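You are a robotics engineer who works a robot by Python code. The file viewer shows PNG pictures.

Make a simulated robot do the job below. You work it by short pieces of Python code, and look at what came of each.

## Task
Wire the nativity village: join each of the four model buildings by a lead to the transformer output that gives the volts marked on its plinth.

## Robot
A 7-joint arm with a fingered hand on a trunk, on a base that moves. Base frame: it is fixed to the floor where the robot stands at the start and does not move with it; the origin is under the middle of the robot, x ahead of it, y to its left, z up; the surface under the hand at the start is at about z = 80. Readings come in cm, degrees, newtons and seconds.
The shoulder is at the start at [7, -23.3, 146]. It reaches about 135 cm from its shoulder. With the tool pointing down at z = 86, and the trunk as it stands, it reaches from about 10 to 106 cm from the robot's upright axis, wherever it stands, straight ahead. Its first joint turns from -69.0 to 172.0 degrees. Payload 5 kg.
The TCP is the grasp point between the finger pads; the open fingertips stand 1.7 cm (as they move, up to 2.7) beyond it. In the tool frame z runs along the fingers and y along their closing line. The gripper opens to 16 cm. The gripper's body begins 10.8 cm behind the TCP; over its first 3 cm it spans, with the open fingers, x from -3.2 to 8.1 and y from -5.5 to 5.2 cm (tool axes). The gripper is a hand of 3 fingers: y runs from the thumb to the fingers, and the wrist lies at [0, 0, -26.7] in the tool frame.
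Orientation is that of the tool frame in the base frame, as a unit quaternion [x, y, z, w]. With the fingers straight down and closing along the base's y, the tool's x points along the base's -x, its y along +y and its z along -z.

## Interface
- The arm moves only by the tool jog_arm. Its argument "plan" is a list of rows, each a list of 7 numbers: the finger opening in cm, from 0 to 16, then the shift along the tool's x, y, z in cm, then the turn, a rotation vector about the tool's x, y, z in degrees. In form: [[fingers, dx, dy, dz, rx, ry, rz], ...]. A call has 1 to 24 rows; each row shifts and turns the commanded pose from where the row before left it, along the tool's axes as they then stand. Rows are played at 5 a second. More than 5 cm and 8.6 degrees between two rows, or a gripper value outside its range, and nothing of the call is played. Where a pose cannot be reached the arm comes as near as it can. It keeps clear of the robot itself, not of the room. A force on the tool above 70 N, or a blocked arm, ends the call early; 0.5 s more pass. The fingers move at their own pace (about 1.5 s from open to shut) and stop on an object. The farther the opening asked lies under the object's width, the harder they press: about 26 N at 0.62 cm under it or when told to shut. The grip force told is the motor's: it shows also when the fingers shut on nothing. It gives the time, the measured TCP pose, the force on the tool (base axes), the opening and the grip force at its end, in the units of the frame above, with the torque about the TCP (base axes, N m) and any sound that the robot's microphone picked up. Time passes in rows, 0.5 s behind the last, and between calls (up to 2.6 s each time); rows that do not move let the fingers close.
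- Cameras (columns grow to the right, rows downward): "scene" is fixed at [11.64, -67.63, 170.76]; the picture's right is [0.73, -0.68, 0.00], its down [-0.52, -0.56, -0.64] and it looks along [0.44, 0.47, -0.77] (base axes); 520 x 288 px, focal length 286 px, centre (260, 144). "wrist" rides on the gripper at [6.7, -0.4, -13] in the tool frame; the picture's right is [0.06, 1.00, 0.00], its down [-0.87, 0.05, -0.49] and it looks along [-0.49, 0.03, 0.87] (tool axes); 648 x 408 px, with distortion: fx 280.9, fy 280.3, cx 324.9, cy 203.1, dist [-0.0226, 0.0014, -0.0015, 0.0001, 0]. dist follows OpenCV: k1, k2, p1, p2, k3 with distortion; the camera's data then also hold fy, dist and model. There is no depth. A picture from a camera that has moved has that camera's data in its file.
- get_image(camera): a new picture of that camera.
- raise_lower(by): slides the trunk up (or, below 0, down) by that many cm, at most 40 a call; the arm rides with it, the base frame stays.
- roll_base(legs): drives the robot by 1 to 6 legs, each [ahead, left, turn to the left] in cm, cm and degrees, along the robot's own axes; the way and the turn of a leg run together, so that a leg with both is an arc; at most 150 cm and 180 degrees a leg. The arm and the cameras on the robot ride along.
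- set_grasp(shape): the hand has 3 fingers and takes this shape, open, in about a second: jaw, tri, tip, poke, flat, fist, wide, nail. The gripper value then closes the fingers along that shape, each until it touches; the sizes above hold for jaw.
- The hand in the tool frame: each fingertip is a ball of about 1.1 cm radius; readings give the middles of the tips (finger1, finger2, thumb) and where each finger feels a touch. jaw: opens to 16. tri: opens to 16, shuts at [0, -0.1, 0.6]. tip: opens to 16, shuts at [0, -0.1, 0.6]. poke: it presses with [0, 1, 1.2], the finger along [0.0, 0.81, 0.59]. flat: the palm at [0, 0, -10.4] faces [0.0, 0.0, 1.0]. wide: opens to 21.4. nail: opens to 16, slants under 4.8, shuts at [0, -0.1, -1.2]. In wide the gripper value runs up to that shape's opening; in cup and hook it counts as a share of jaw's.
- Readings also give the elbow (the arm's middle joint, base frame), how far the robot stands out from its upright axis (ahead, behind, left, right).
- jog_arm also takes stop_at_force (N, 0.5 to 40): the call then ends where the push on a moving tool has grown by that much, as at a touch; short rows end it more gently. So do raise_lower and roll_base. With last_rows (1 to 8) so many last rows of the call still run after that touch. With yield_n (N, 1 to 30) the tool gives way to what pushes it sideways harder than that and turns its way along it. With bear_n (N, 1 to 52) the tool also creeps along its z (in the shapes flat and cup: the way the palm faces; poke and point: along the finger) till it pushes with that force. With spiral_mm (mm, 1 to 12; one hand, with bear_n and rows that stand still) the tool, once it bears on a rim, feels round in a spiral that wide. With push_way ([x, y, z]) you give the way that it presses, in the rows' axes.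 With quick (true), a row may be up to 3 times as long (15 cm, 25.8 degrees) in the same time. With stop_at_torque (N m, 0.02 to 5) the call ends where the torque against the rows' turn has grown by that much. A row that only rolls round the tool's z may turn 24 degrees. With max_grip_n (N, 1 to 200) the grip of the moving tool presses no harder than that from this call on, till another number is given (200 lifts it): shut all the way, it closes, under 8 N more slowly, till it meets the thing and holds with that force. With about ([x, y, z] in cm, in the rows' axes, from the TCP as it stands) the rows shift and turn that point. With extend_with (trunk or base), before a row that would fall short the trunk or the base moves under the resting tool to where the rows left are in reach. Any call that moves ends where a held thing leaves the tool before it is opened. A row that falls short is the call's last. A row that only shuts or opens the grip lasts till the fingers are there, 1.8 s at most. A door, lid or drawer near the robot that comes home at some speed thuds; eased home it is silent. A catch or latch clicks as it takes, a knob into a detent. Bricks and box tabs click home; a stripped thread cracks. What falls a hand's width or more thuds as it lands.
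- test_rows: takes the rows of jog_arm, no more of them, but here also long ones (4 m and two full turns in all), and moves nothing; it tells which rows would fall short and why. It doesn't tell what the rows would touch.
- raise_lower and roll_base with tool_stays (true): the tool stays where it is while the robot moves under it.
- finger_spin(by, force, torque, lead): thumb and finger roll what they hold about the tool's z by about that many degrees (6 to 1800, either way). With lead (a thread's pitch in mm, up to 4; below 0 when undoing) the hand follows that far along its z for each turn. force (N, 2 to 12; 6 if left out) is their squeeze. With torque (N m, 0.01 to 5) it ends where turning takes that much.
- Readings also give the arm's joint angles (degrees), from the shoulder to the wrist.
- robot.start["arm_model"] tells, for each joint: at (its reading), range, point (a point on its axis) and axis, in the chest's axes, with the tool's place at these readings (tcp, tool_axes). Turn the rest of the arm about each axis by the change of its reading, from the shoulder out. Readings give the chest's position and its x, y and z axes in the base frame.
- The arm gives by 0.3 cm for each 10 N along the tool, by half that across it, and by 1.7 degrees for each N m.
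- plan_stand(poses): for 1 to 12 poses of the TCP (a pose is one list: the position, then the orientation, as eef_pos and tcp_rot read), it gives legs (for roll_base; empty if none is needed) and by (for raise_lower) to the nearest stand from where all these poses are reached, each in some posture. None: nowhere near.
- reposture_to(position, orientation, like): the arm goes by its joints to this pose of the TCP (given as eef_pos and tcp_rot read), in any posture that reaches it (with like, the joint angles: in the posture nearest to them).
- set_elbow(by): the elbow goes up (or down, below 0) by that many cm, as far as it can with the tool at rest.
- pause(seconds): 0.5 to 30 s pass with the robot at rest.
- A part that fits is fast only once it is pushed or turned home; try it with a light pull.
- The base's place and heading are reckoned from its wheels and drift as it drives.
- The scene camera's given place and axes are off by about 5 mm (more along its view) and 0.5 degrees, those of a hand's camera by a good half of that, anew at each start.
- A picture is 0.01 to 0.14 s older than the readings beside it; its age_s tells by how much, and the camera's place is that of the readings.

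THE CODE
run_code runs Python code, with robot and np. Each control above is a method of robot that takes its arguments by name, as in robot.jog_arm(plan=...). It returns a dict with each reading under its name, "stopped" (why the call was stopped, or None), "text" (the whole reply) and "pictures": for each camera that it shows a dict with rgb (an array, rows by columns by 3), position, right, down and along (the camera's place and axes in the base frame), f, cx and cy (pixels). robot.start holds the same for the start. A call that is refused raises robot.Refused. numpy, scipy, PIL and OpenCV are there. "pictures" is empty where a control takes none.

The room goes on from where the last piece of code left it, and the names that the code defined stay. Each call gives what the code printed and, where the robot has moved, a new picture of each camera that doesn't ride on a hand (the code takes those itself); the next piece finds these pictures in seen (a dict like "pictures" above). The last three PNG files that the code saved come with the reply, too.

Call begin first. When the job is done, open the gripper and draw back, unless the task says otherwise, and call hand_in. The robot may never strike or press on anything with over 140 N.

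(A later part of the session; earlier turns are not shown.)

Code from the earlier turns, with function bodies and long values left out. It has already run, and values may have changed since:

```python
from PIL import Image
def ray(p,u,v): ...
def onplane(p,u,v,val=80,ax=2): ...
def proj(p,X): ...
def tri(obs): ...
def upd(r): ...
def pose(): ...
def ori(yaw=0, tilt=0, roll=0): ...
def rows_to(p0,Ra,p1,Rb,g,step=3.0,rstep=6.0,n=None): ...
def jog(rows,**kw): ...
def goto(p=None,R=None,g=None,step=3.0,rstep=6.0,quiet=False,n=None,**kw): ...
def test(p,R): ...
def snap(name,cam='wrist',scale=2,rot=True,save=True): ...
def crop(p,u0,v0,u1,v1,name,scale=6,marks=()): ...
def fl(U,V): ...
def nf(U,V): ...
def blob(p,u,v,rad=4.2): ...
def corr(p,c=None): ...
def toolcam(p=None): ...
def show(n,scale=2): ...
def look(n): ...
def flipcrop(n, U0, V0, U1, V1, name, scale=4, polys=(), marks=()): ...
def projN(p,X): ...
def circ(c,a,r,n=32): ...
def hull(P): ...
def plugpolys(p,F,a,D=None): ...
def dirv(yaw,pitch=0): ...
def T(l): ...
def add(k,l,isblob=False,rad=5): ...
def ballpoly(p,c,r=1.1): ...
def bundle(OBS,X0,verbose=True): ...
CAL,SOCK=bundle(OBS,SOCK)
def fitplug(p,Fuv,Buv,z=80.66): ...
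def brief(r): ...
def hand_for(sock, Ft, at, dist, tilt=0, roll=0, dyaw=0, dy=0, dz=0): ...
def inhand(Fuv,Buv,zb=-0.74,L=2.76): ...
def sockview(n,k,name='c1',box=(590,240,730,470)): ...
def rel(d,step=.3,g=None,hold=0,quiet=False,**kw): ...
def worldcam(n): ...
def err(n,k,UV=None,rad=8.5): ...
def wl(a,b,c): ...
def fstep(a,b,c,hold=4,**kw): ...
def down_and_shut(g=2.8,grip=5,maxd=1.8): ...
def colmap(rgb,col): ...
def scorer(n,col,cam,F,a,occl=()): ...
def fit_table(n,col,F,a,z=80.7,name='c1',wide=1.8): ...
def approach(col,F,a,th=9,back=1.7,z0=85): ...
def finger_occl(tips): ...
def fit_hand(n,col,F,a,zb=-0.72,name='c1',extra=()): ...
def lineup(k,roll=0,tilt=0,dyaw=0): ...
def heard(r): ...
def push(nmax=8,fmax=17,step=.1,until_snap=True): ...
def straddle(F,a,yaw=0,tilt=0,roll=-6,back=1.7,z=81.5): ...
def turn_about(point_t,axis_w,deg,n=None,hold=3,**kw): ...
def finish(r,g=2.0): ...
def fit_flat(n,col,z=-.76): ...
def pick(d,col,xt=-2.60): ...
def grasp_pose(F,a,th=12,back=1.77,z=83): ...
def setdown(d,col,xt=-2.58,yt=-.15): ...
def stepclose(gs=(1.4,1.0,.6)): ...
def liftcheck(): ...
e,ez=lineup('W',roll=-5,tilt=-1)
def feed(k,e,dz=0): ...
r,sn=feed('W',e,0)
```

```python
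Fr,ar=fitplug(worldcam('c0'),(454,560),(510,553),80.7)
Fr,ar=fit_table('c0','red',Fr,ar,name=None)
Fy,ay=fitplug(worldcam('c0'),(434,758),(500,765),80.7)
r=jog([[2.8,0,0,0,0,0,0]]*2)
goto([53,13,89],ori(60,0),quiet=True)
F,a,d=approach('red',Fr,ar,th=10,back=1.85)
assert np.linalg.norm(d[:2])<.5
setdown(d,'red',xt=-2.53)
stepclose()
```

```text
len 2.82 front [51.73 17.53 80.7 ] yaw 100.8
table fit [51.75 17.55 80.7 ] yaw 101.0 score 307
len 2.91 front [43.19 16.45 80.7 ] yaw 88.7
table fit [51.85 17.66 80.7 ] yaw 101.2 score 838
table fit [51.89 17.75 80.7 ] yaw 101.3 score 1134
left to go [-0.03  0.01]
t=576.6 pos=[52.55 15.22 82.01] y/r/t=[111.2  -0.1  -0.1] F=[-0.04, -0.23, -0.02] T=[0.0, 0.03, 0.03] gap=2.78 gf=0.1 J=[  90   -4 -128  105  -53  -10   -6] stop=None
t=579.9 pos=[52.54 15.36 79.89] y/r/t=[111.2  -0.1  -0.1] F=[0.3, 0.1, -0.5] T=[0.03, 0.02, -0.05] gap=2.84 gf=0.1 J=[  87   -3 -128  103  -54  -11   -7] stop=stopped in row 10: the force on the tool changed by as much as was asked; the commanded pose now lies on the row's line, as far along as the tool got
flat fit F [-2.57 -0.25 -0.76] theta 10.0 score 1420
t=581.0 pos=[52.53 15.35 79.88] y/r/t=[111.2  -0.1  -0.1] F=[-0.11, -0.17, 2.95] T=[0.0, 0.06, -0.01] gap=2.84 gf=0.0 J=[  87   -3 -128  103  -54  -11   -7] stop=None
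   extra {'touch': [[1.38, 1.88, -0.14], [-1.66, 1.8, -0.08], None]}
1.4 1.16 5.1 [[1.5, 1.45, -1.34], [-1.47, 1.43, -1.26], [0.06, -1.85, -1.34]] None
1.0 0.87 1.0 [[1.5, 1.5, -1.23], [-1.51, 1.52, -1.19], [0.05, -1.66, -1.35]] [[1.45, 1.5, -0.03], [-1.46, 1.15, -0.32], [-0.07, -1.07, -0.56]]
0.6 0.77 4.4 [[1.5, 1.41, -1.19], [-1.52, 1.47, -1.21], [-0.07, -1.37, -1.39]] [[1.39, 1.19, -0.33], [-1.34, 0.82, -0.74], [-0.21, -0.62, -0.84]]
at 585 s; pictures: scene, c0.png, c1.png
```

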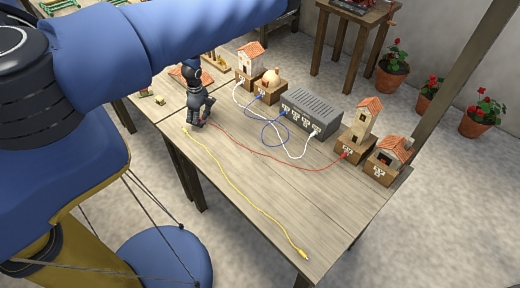

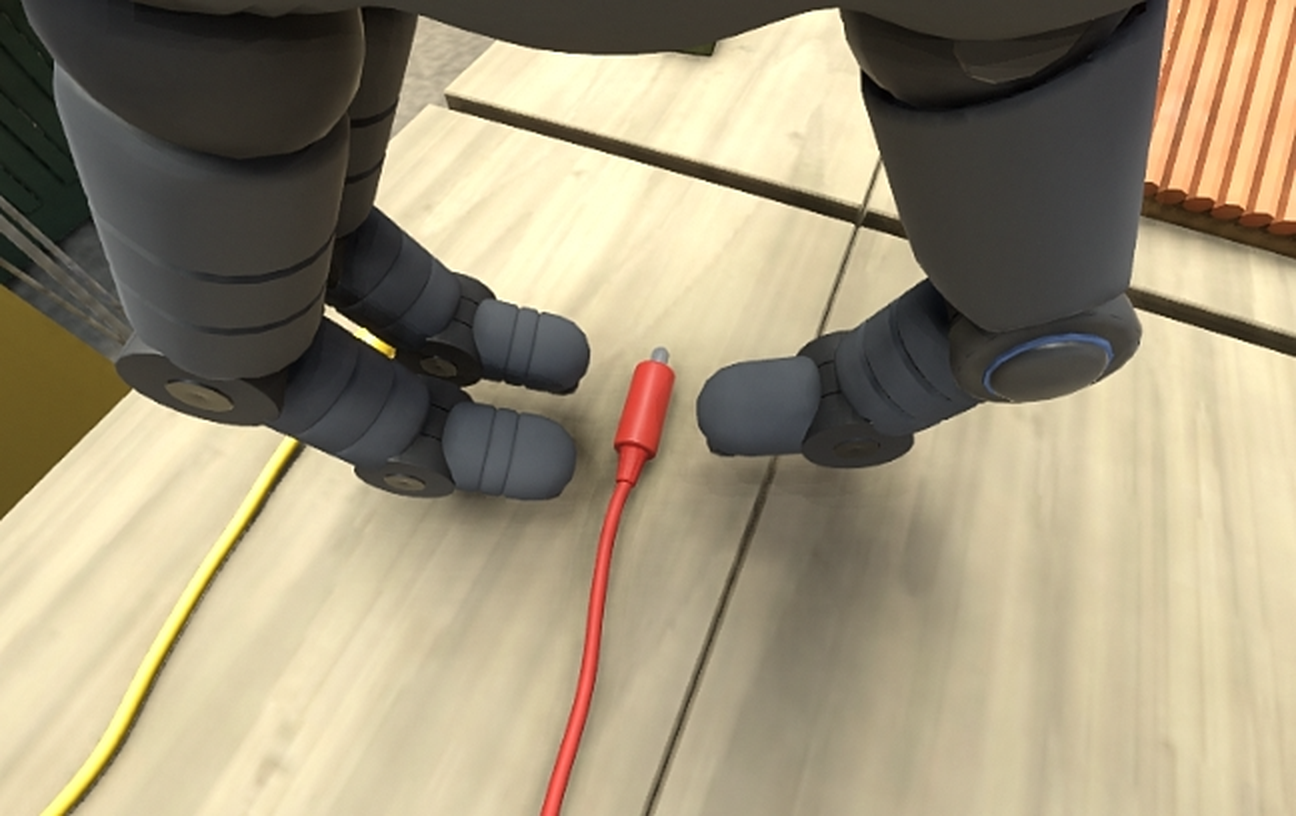

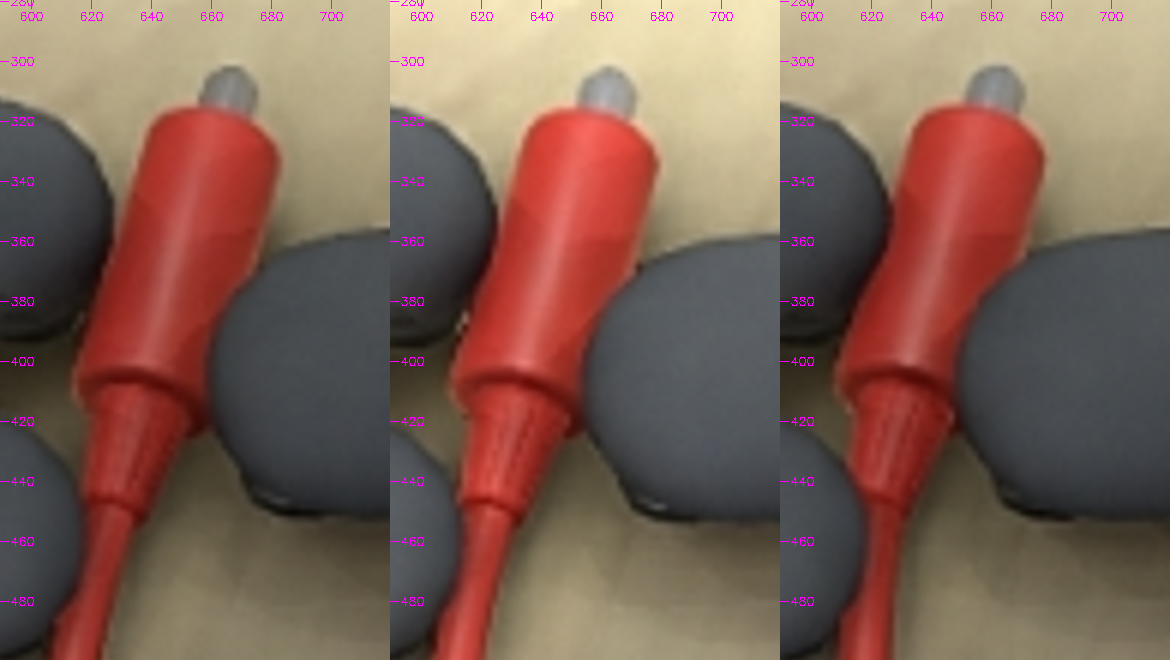

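```python
liftcheck()
```

```text
t=586.5 pos=[52.67 15.19 79.91] y/r/t=[111.2  -0.1  -0.1] F=[-0.22, 0.12, 2.08] T=[0.01, -0.01, 0.03] gap=0.77 gf=5.2 J=[  87   -3 -128  103  -54  -11   -7] stop=None
   extra {'touch': [[1.33, 1.17, -0.29], [-1.38, 0.84, -0.76], [-0.13, -0.67, -0.83]]}
[[1.5, 1.41, -1.19], [-1.52, 1.47, -1.21], [-0.07, -1.37, -1.39]]
t=587.4 pos=[52.49 15.09 80.55] y/r/t=[111.2  -0.2  -0.1] F=[0.1, 0.03, -0.05] T=[-0.02, -0.01, 0.0] gap=0.74 gf=5.4 J=[  88   -3 -127  104  -54  -11   -7] stop=None
   extra {'touch': [[0.97, 0.61, -0.83], [-1.38, 0.55, -1.01], [-0.17, -0.51, -1.05]]}
t=588.7 pos=[52.5  15.1  80.54] y/r/t=[111.2  -0.1  -0.1] F=[0.22, -0.26, -0.14] T=[-0.01, 0.0, -0.03] gap=0.5 gf=8.3 J=[  88   -3 -127  104  -54  -11   -7] stop=None
   extra {'touch': [[0.91, 0.63, -0.85], [-1.32, 0.52, -0.98], [-0.28, -0.46, -0.99]]}
[[1.53, 1.3, -1.22], [-1.57, 1.3, -1.17], [-0.07, -1.37, -1.39]]
at 589 s; pictures: scene, c0.png, c1.png
```

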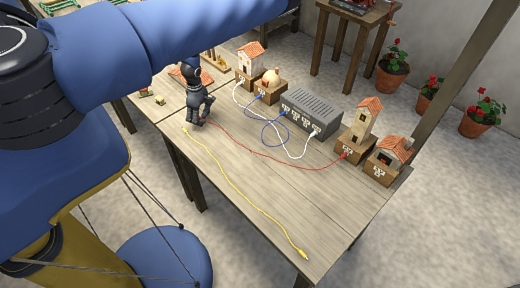

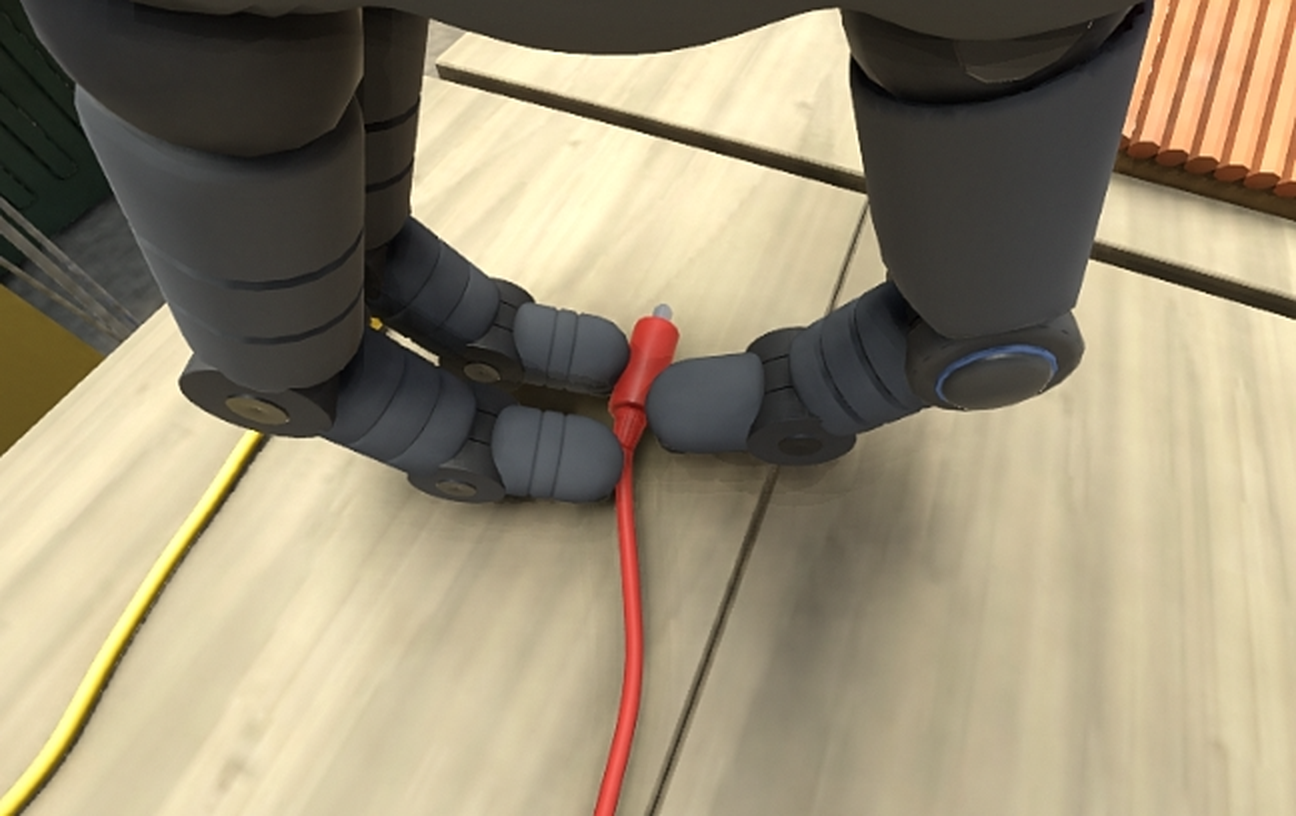

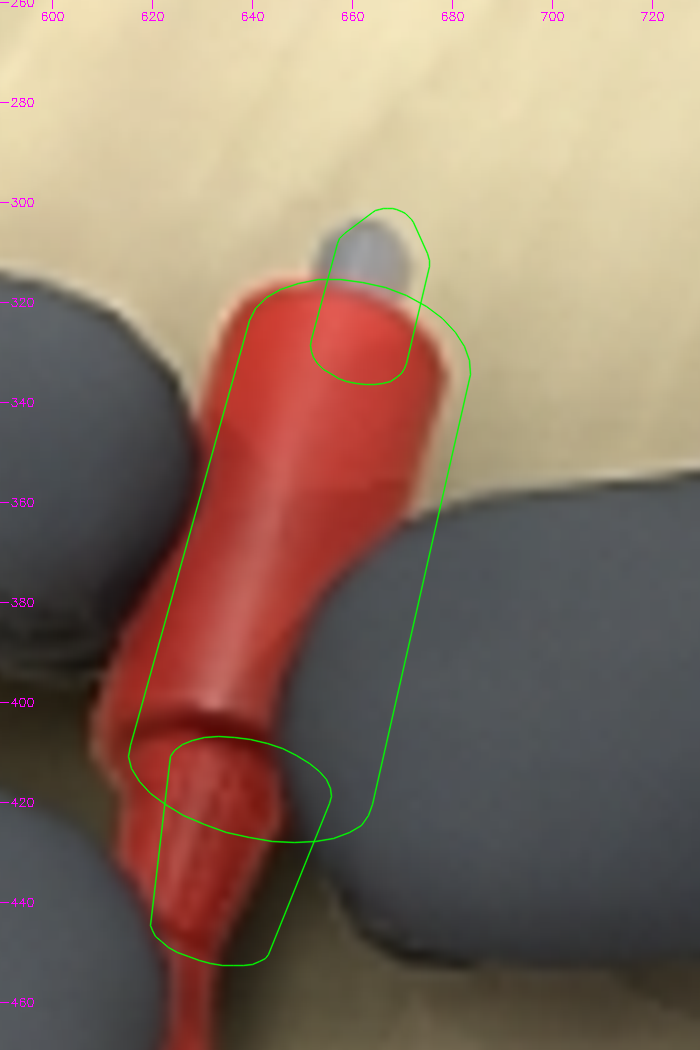

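```python
Ft,at=inhand((656,330),(632,413),-0.8)
p0,Rc=pose()
goto(p0+[0,-.5,4],Rc,g=0,step=.8,quiet=True)
goto([60,7,85.5],ori(70,0),step=1,rstep=4,quiet=True)
goto([63.5,-4,86],ori(35,0),step=1,rstep=4)
snap('c2',cam='scene',scale=3)
goto([66,-14,86],ori(12,0),step=1,rstep=4,quiet=True)
p1,R1=hand_for(SOCK['T6'],Ft,at,5,tilt=0,roll=8)
goto(p1+[0,0,1],R1,step=.8,rstep=3)
r=jog([[0,0,0,0,0,0,0]]*8,max_grip_n=17); brief(r)
look('c0')
sockview('c0','T6',box=(590,260,730,470));
```

```text
inhand F [-2.69 -0.3  -0.72] theta 10.1 nose down 1.6
t=596.0 pos=[63.49 -4.   85.9 ] y/r/t=[35.3  0.4 -0. ] F=[-0.4, 0.7, -0.5] T=[-0.01, -0.04, 0.03] gap=0.5 gf=8.4 J=[  89   21 -121  107  -60  -10   49] stop=None
   extra {'touch': [[0.78, 0.59, -0.92], [-1.43, 0.54, -0.94], [-0.09, -0.5, -0.97]]}
t=600.5 pos=[ 72.   -13.88  83.83] y/r/t=[11.   7.5  2.8] F=[-0.1, -0.1, -0.8] T=[0.04, -0.02, 0.01] gap=0.5 gf=8.0 J=[  85   34 -117   99  -53   -7   52] stop=None
   extra {'touch': [[0.86, 0.62, -0.92], [-1.37, 0.46, -1.05], [-0.18, -0.4, -0.97]]}
t=602.2 pos=[ 71.97 -14.05  83.78] y/r/t=[11.   7.4  2.9] F=[-0.07, 0.22, 0.07] T=[0.05, 0.0, 0.0] gap=0.44 gf=11.7 J=[  85   34 -117   99  -53   -7   52] stop=None
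   extra {'touch': [[0.91, 0.67, -0.92], [-1.44, 0.5, -0.91], [-0.23, -0.42, -0.98]]}
at 602 s; pictures: scene, c2.png, c0.png, c1.png
```

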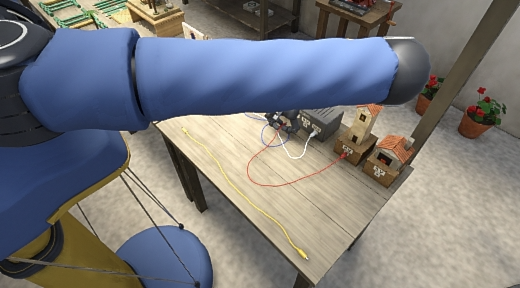

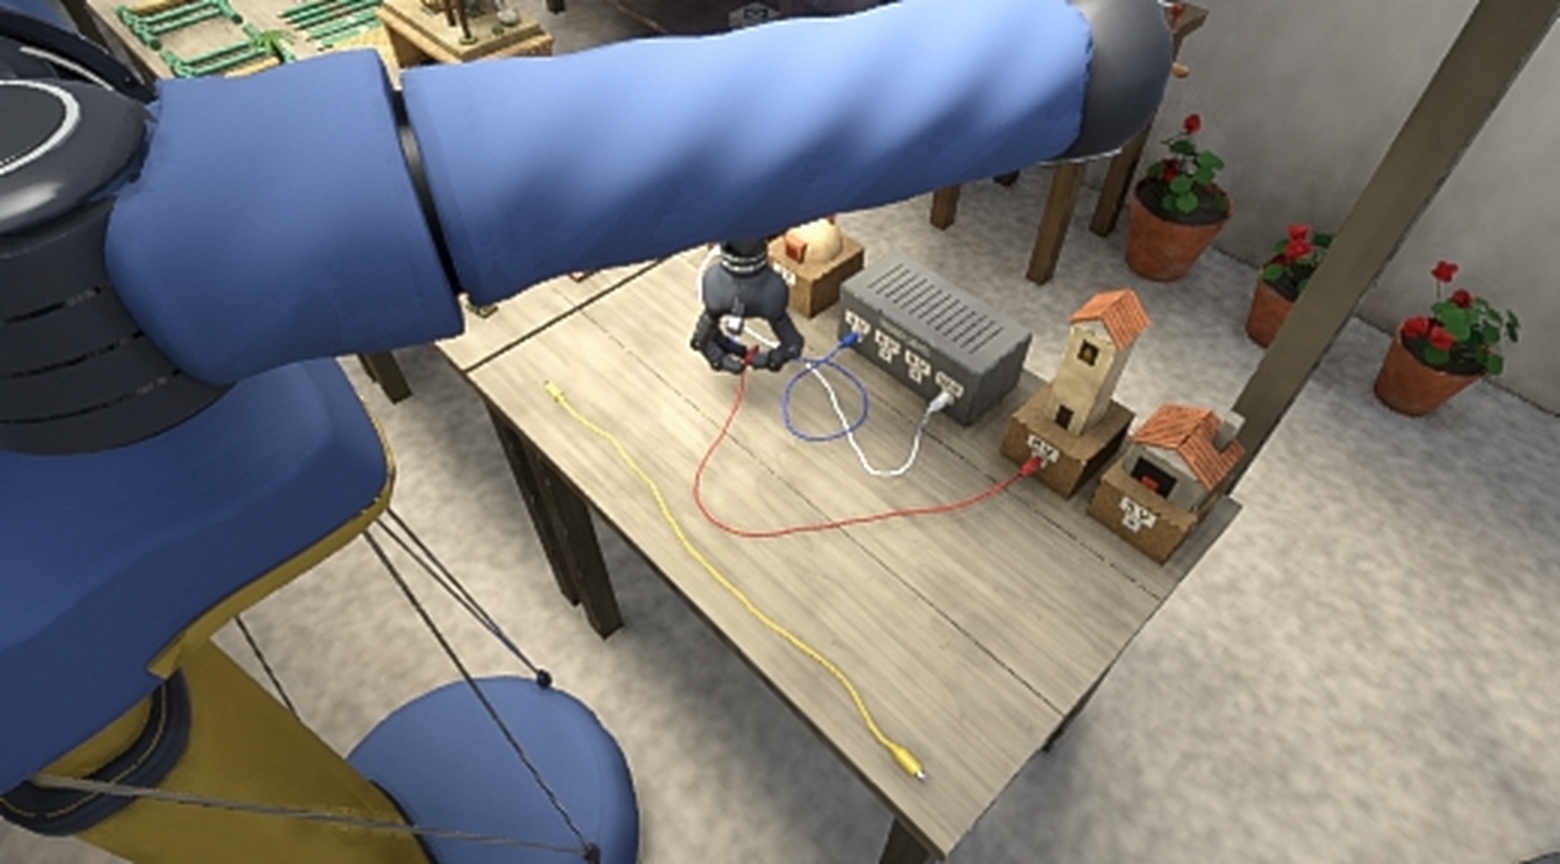

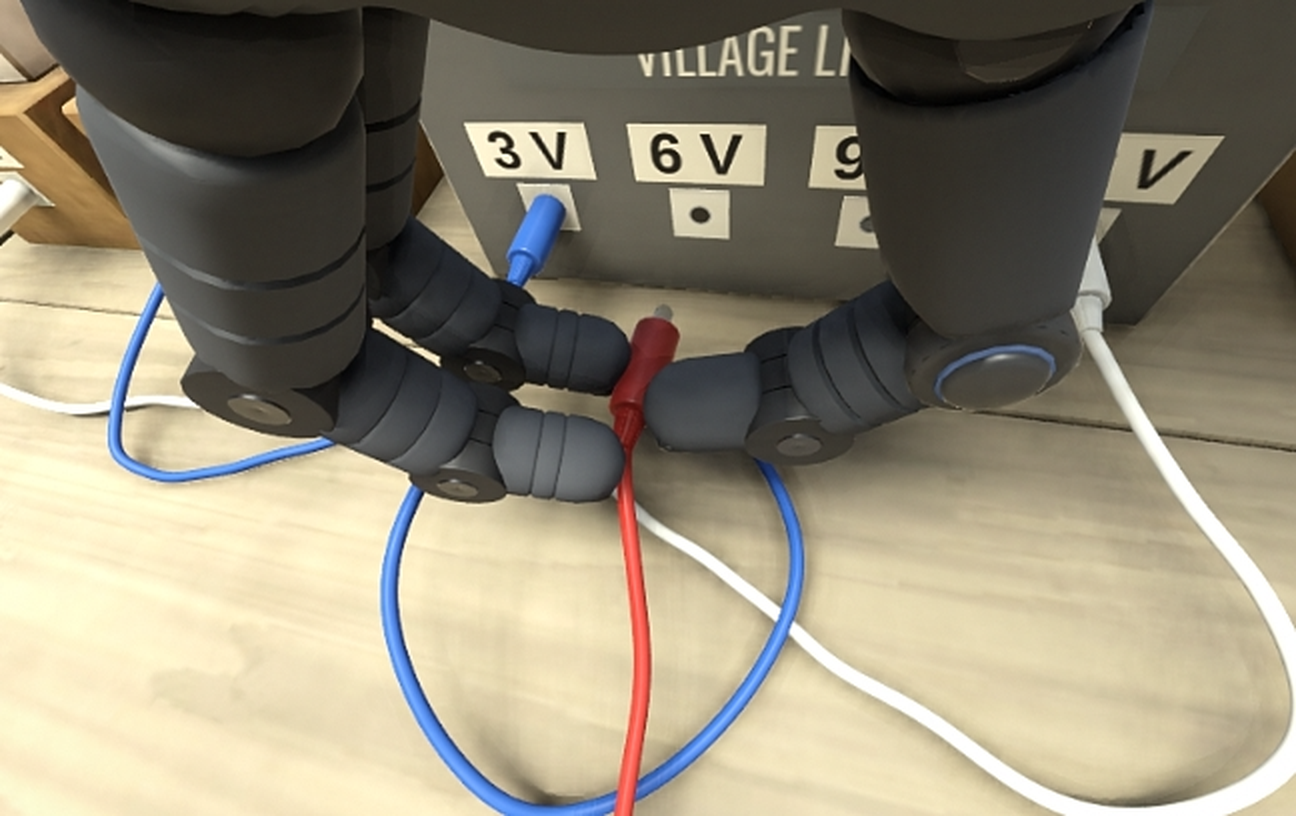

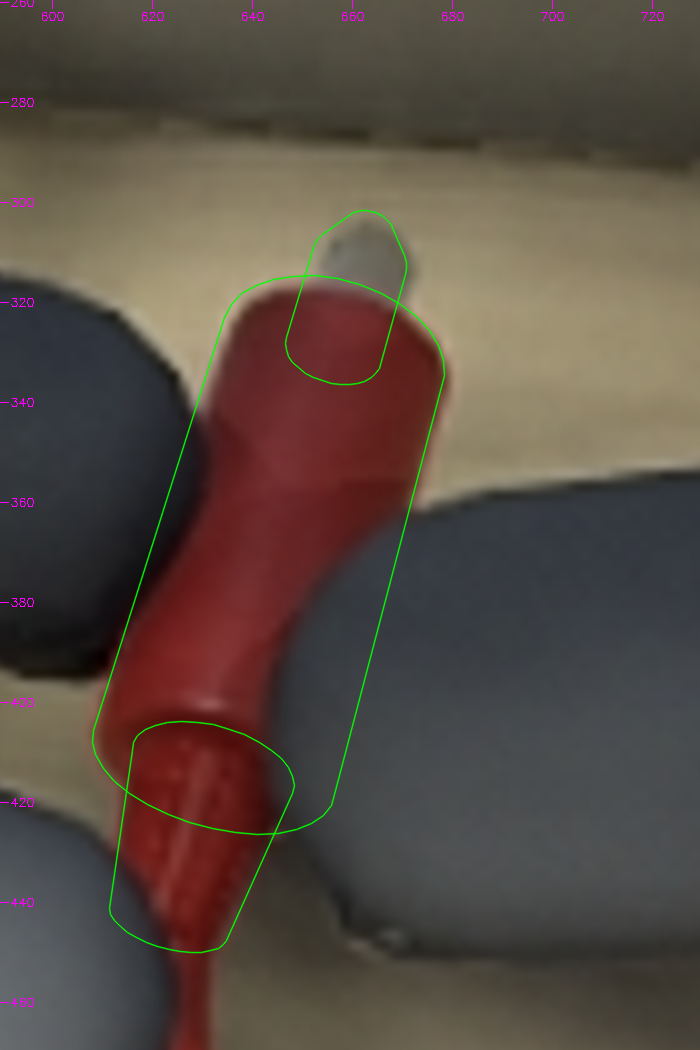

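```python
Ft,at=inhand((657,331),(632,413),-0.8)
e,ez=lineup('T6',roll=6,tilt=0,dyaw=-1)
```

```text
inhand F [-2.68 -0.33 -0.69] theta 10.7 nose down 2.3
t=604.8 pos=[ 75.85 -14.11  83.12] y/r/t=[10.6  5.6  3.3] F=[0.4, 0.2, 0.0] T=[-0.01, 0.01, 0.0] gap=0.44 gf=11.7 J=[  84   31 -117   94  -54   -6   50] stop=None
   extra {'touch': [[0.96, 0.55, -0.94], [-1.46, 0.57, -0.97], [-0.15, -0.54, -1.01]]}
hole px 676.9 278.2 hole [ 80.67 -14.12  83.89] tip->hole (in,left,up) [ 1.22 -0.11 -0.06] axis [1.0, 0.001, -0.002]
ez by pose -0.07
t=606.7 pos=[ 76.5  -13.99  83.  ] y/r/t=[10.7  5.6  3.3] F=[-0.15, 0.01, 0.32] T=[0.02, -0.01, -0.02] gap=0.44 gf=11.9 J=[  84   31 -117   93  -54   -6   50] stop=None
   extra {'touch': [[0.97, 0.54, -0.97], [-1.43, 0.5, -0.95], [-0.13, -0.48, -1.02]]}
hole px 669.7 288.4 hole [ 80.66 -13.94  83.98] tip->hole (in,left,up) [ 0.54 -0.05  0.17] axis [1.0, 0.001, -0.002]
ez by pose 0.07
at 607 s; pictures: scene, c0.png, c1.png
```

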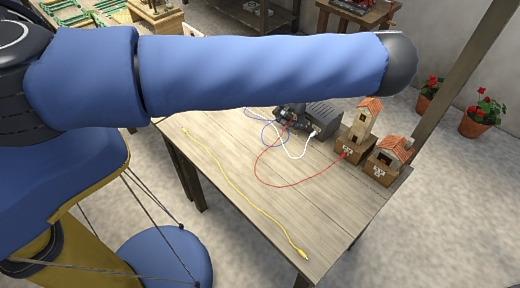

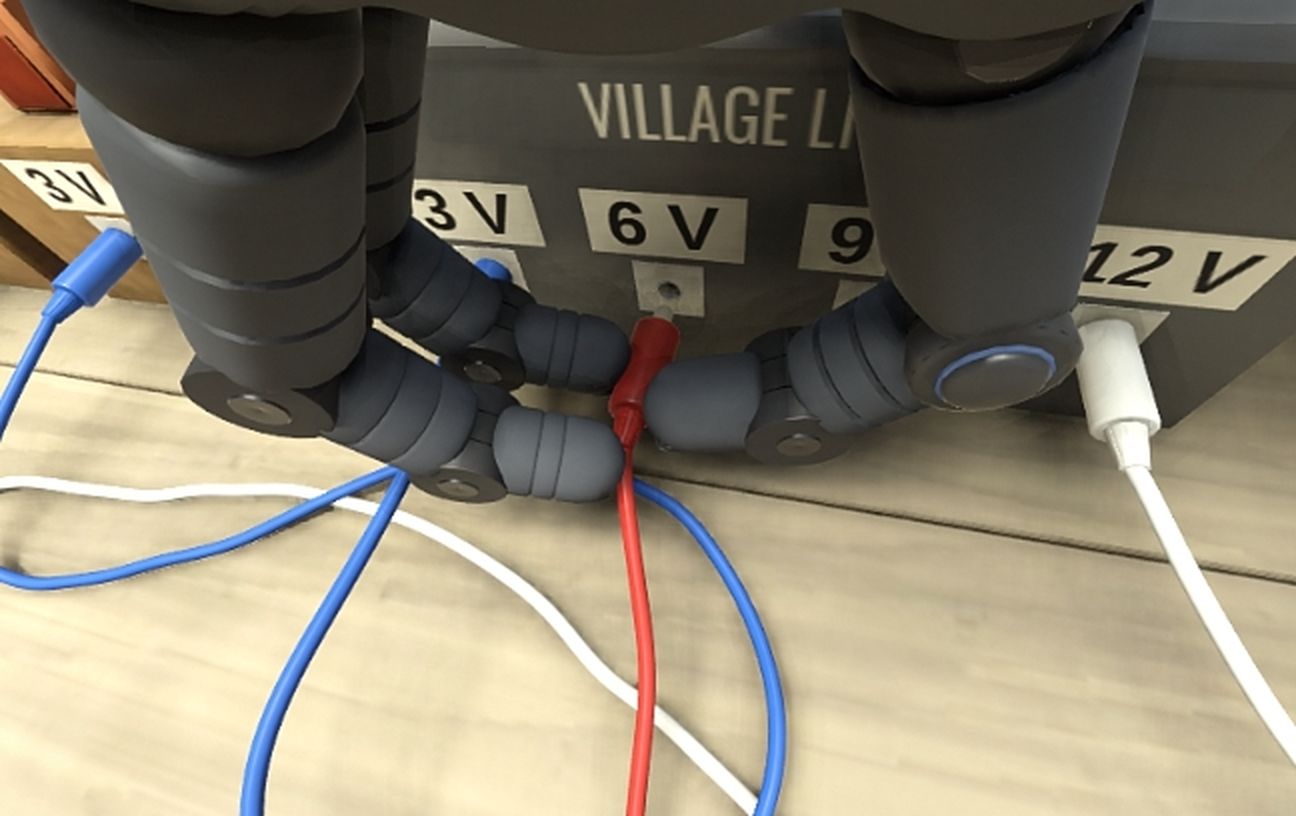

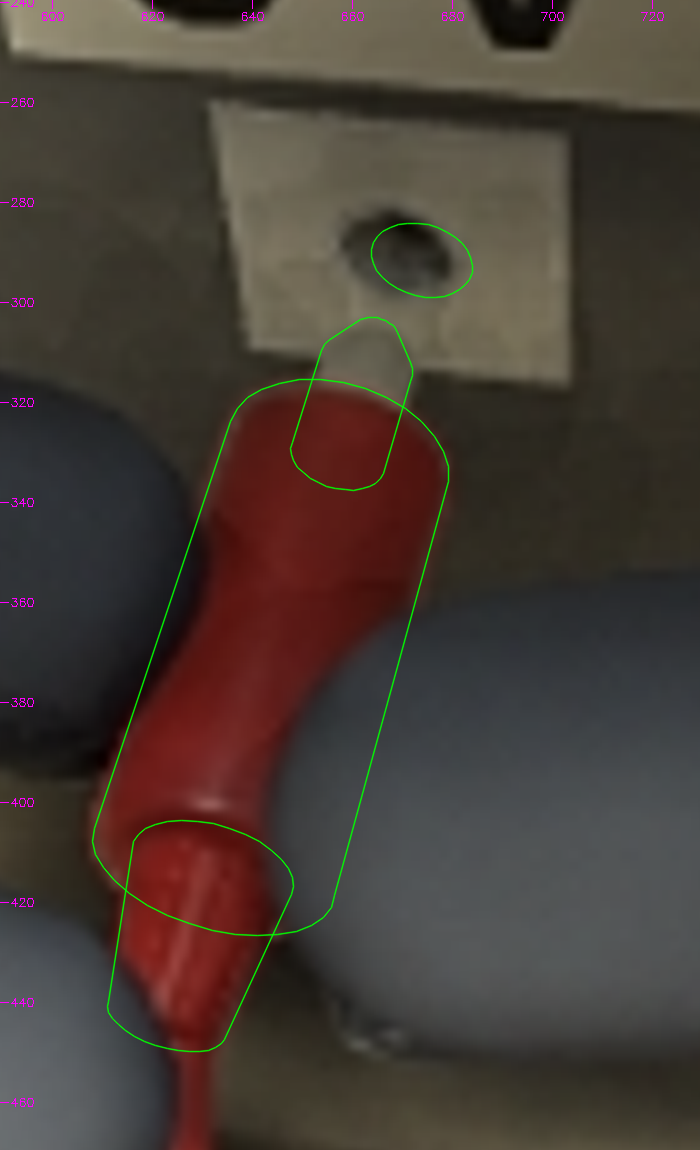

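```python
r,sn=feed('T6',e,0.1); print(r.get('touch'))
```

```text
t=607.6 pos=[ 76.83 -14.1   83.16] y/r/t=[10.6  5.6  3.3] F=[-0.23, 0.34, -0.54] T=[0.02, 0.03, -0.02] gap=0.44 gf=11.9 J=[  84   31 -117   92  -54   -5   50] stop=None
   extra {'touch': [[0.89, 0.55, -0.87], [-1.44, 0.44, -1.02], [-0.24, -0.5, -1.05]]}
step (0.1, 0.0, 0.0) pos=[ 77.08 -14.04  83.05] F=[-0.23, 0.14, 0.23] T=[-0.01, -0.02, 0.01] gap=0.43 gf=11.5  
step (0.1, 0.0, 0.0) pos=[ 77.11 -13.93  83.03] F=[-1.9, -0.31, 0.31] T=[0.0, -0.04, 0.0] gap=0.42 gf=12.1  
step (0.1, 0.0, 0.0) pos=[ 77.24 -13.93  83.21] F=[-2.39, -0.44, 0.0] T=[-0.01, -0.03, 0.0] gap=0.3 gf=17.2  
step (0.1, 0.0, 0.0) pos=[ 77.26 -13.95  83.16] F=[-3.57, -0.55, -0.04] T=[-0.02, -0.01, 0.02] gap=0.28 gf=17.0  
step (0.1, -0.018, 0.0) pos=[ 77.3  -13.96  83.12] F=[-4.84, -0.54, 0.44] T=[0.01, -0.07, 0.01] gap=0.28 gf=16.9  
step (0.1, 0.0, 0.0) pos=[ 77.32 -14.02  83.12] F=[-5.02, 0.26, 0.06] T=[-0.01, -0.07, 0.02] gap=0.25 gf=16.9  
step (0.1, 0.0, 0.0) pos=[ 77.47 -14.06  83.18] F=[-7.15, 0.61, 0.01] T=[0.0, -0.04, -0.01] gap=0.25 gf=17.3  
step (0.1, 0.025, 0.0) pos=[ 77.52 -14.04  83.13] F=[-8.49, 0.13, 0.56] T=[0.0, -0.1, -0.04] gap=0.24 gf=17.3  
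step (0.1, 0.0, 0.022) pos=[ 77.5  -14.19  83.14] F=[-9.76, 0.27, 0.56] T=[-0.01, -0.12, 0.03] gap=0.24 gf=17.0  
step (0.1, 0.0, 0.022) pos=[ 77.44 -14.    83.19] F=[-10.12, -0.94, 0.18] T=[0.02, -0.1, -0.04] gap=0.24 gf=17.0  
step (0.1, -0.028, 0.0) pos=[ 77.49 -14.02  83.18] F=[-12.07, -0.6, 0.41] T=[0.01, -0.12, 0.02] gap=0.24 gf=17.1  
step (0.1, 0.0, 0.0) pos=[ 77.85 -14.02  83.19] F=[-9.36, -0.15, 0.78] T=[-0.02, -0.1, 0.02] gap=0.24 gf=17.3  ['heard: snap']
True
[[0.95, 0.63, -0.79], [-1.39, 0.56, -0.89], [-0.25, -0.42, -0.82]]
at 622 s; pictures: scene, c0.png, c1.png
```

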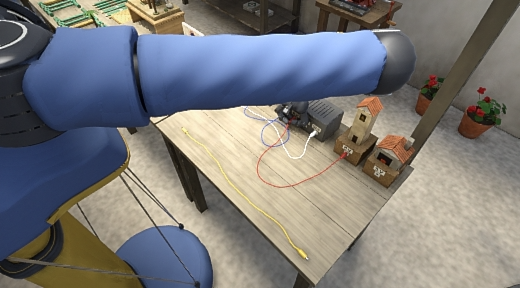

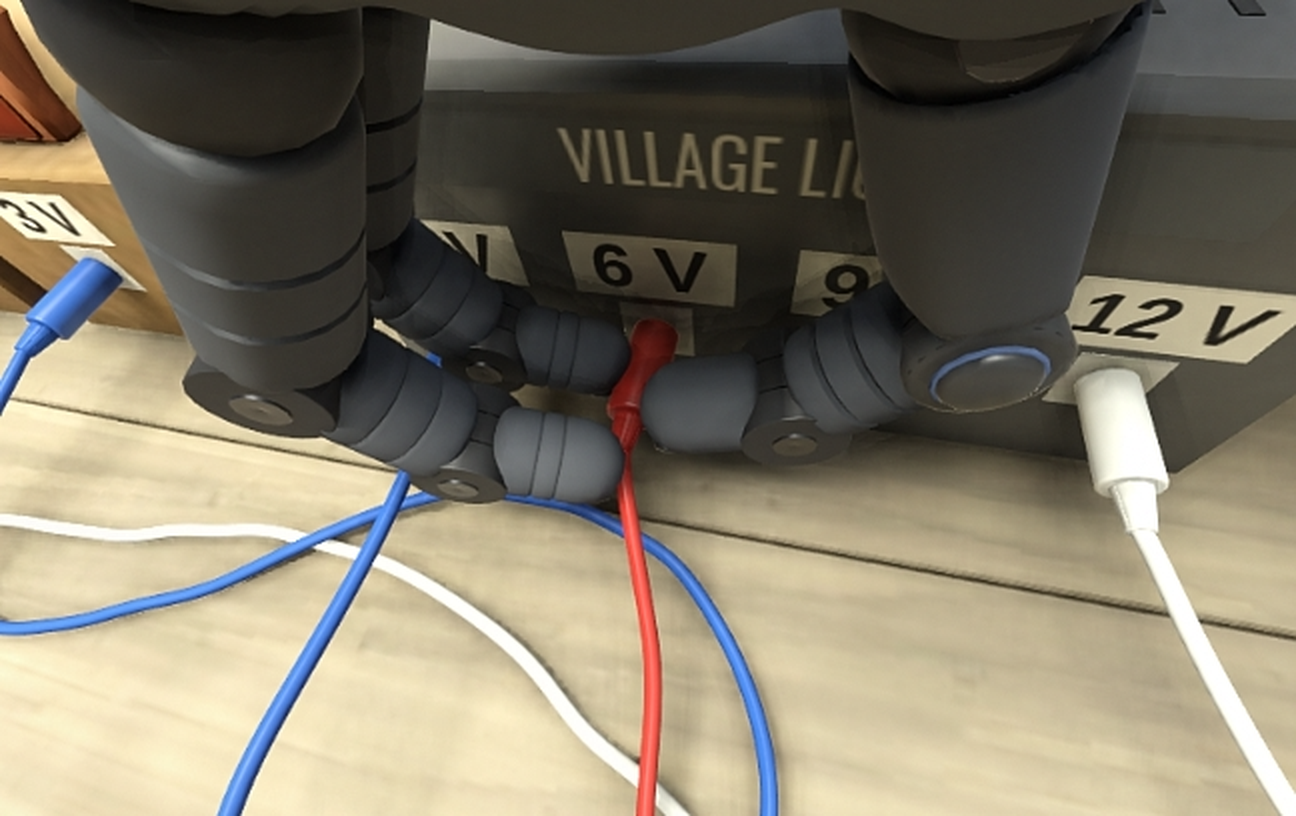

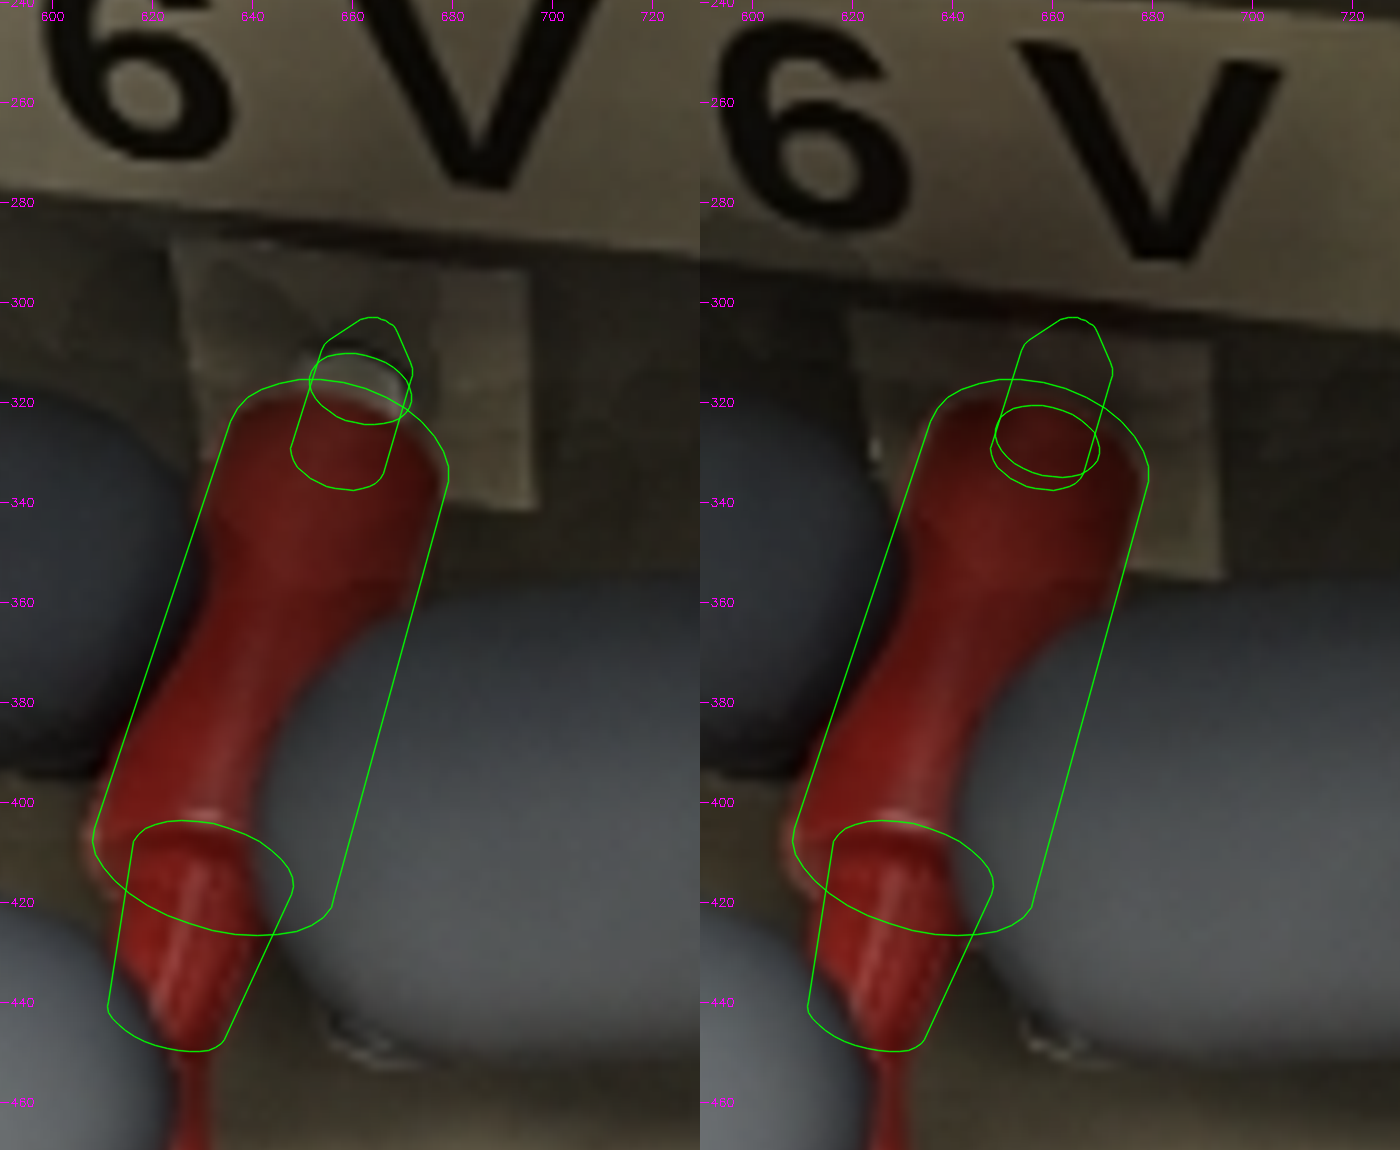

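```python
import inspect
finish(r,g=1.4)
look('c0')
```

```text
step (0.1, 0, 0) pos=[ 77.86 -14.03  83.2 ] F=[-9.02, -0.1, 0.48] T=[-0.02, -0.11, 0.03] gap=0.24 gf=17.1  
step (0.1, 0, 0) pos=[ 78.09 -14.17  83.17] F=[-11.49, -0.5, 1.15] T=[0.02, -0.1, 0.01] gap=0.24 gf=16.8  
step (0.1, 0, 0) pos=[ 78.1  -14.18  83.18] F=[-13.64, -0.52, 1.24] T=[0.0, -0.14, 0.02] gap=0.24 gf=17.0  
step (-0.39, 0, 0) pos=[ 78.06 -14.19  83.2 ] F=[-2.37, 0.49, 1.13] T=[-0.03, -0.02, 0.05] gap=0.24 gf=17.1  
step (-0.08, 0, 0) pos=[ 78.06 -14.19  83.2 ] F=[-2.09, 0.83, 1.3] T=[-0.01, -0.01, 0.07] gap=0.23 gf=16.5  
step (-0.08, 0, 0) pos=[ 77.99 -14.01  83.26] F=[2.5, 1.24, 1.07] T=[-0.02, 0.0, 0.01] gap=0.23 gf=16.3  
step (0.08, 0, 0) pos=[ 78.   -14.02  83.25] F=[0.03, 1.43, 1.26] T=[0.0, -0.02, 0.03] gap=0.23 gf=16.7  
t=632.3 pos=[ 78.01 -14.03  83.21] y/r/t=[10.8  5.6  3.2] F=[0.01, 0.26, 0.45] T=[-0.04, -0.01, 0.03] gap=1.4 gf=0.0 J=[  84   31 -116   91  -54   -5   49] stop=None
t=635.3 pos=[ 75.43 -14.03  87.17] y/r/t=[10.7  5.7  3.4] F=[1.3, 0.1, -0.1] T=[0.01, 0.0, 0.01] gap=1.4 gf=0.0 J=[  86   33 -115   97  -57   -6   52] stop=None
at 635 s; pictures: scene, c0.png
```

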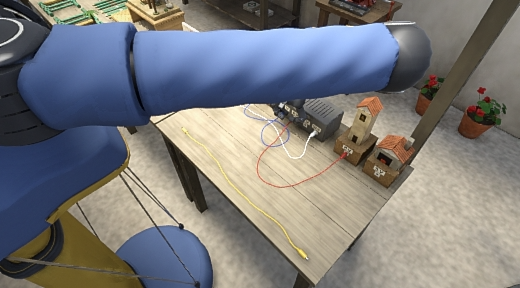

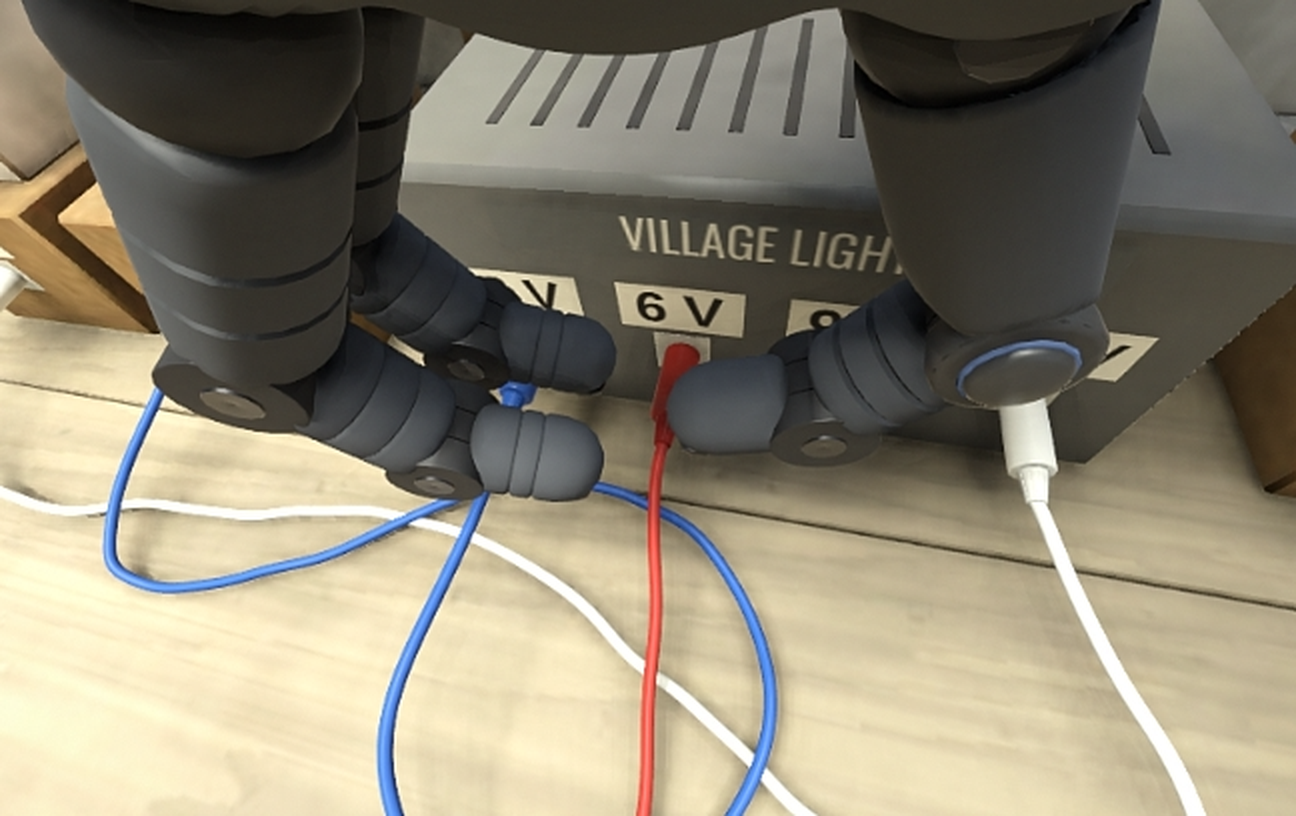

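```python
goto([68,-14,94],ori(5,0,0),g=2.8)
look('c1')
goto([55,-38,95],ori(-35,0,0))
goto([43,-50,91],ori(-80,0,0))
r=jog([[2.8,0,0,0,0,0,0]]*2)
look('c0')
```

```text
t=636.5 pos=[ 67.9  -14.19  93.94] y/r/t=[ 4.8 -0.   0.2] F=[-0.9, 0.1, -0.7] T=[0.01, -0.01, 0.04] gap=2.63 gf=0.0 J=[  91   34 -114  109  -68   -8   69] stop=None
t=639.2 pos=[ 55.07 -37.85  95.06] y/r/t=[-34.7  -0.2   0.2] F=[-0.5, -0.1, 0.9] T=[0.0, 0.02, -0.02] gap=2.63 gf=0.1 J=[  91   63 -114  124  -70  -13   93] stop=None
t=641.4 pos=[ 43.15 -49.98  91.1 ] y/r/t=[-80.2  -0.1  -0.5] F=[-0.4, -0.6, -0.7] T=[-0.03, 0.0, 0.01] gap=2.67 gf=0.0 J=[  82   83 -112  128  -66  -19  121] stop=None
at 642 s; pictures: scene, c1.png, c0.png
```

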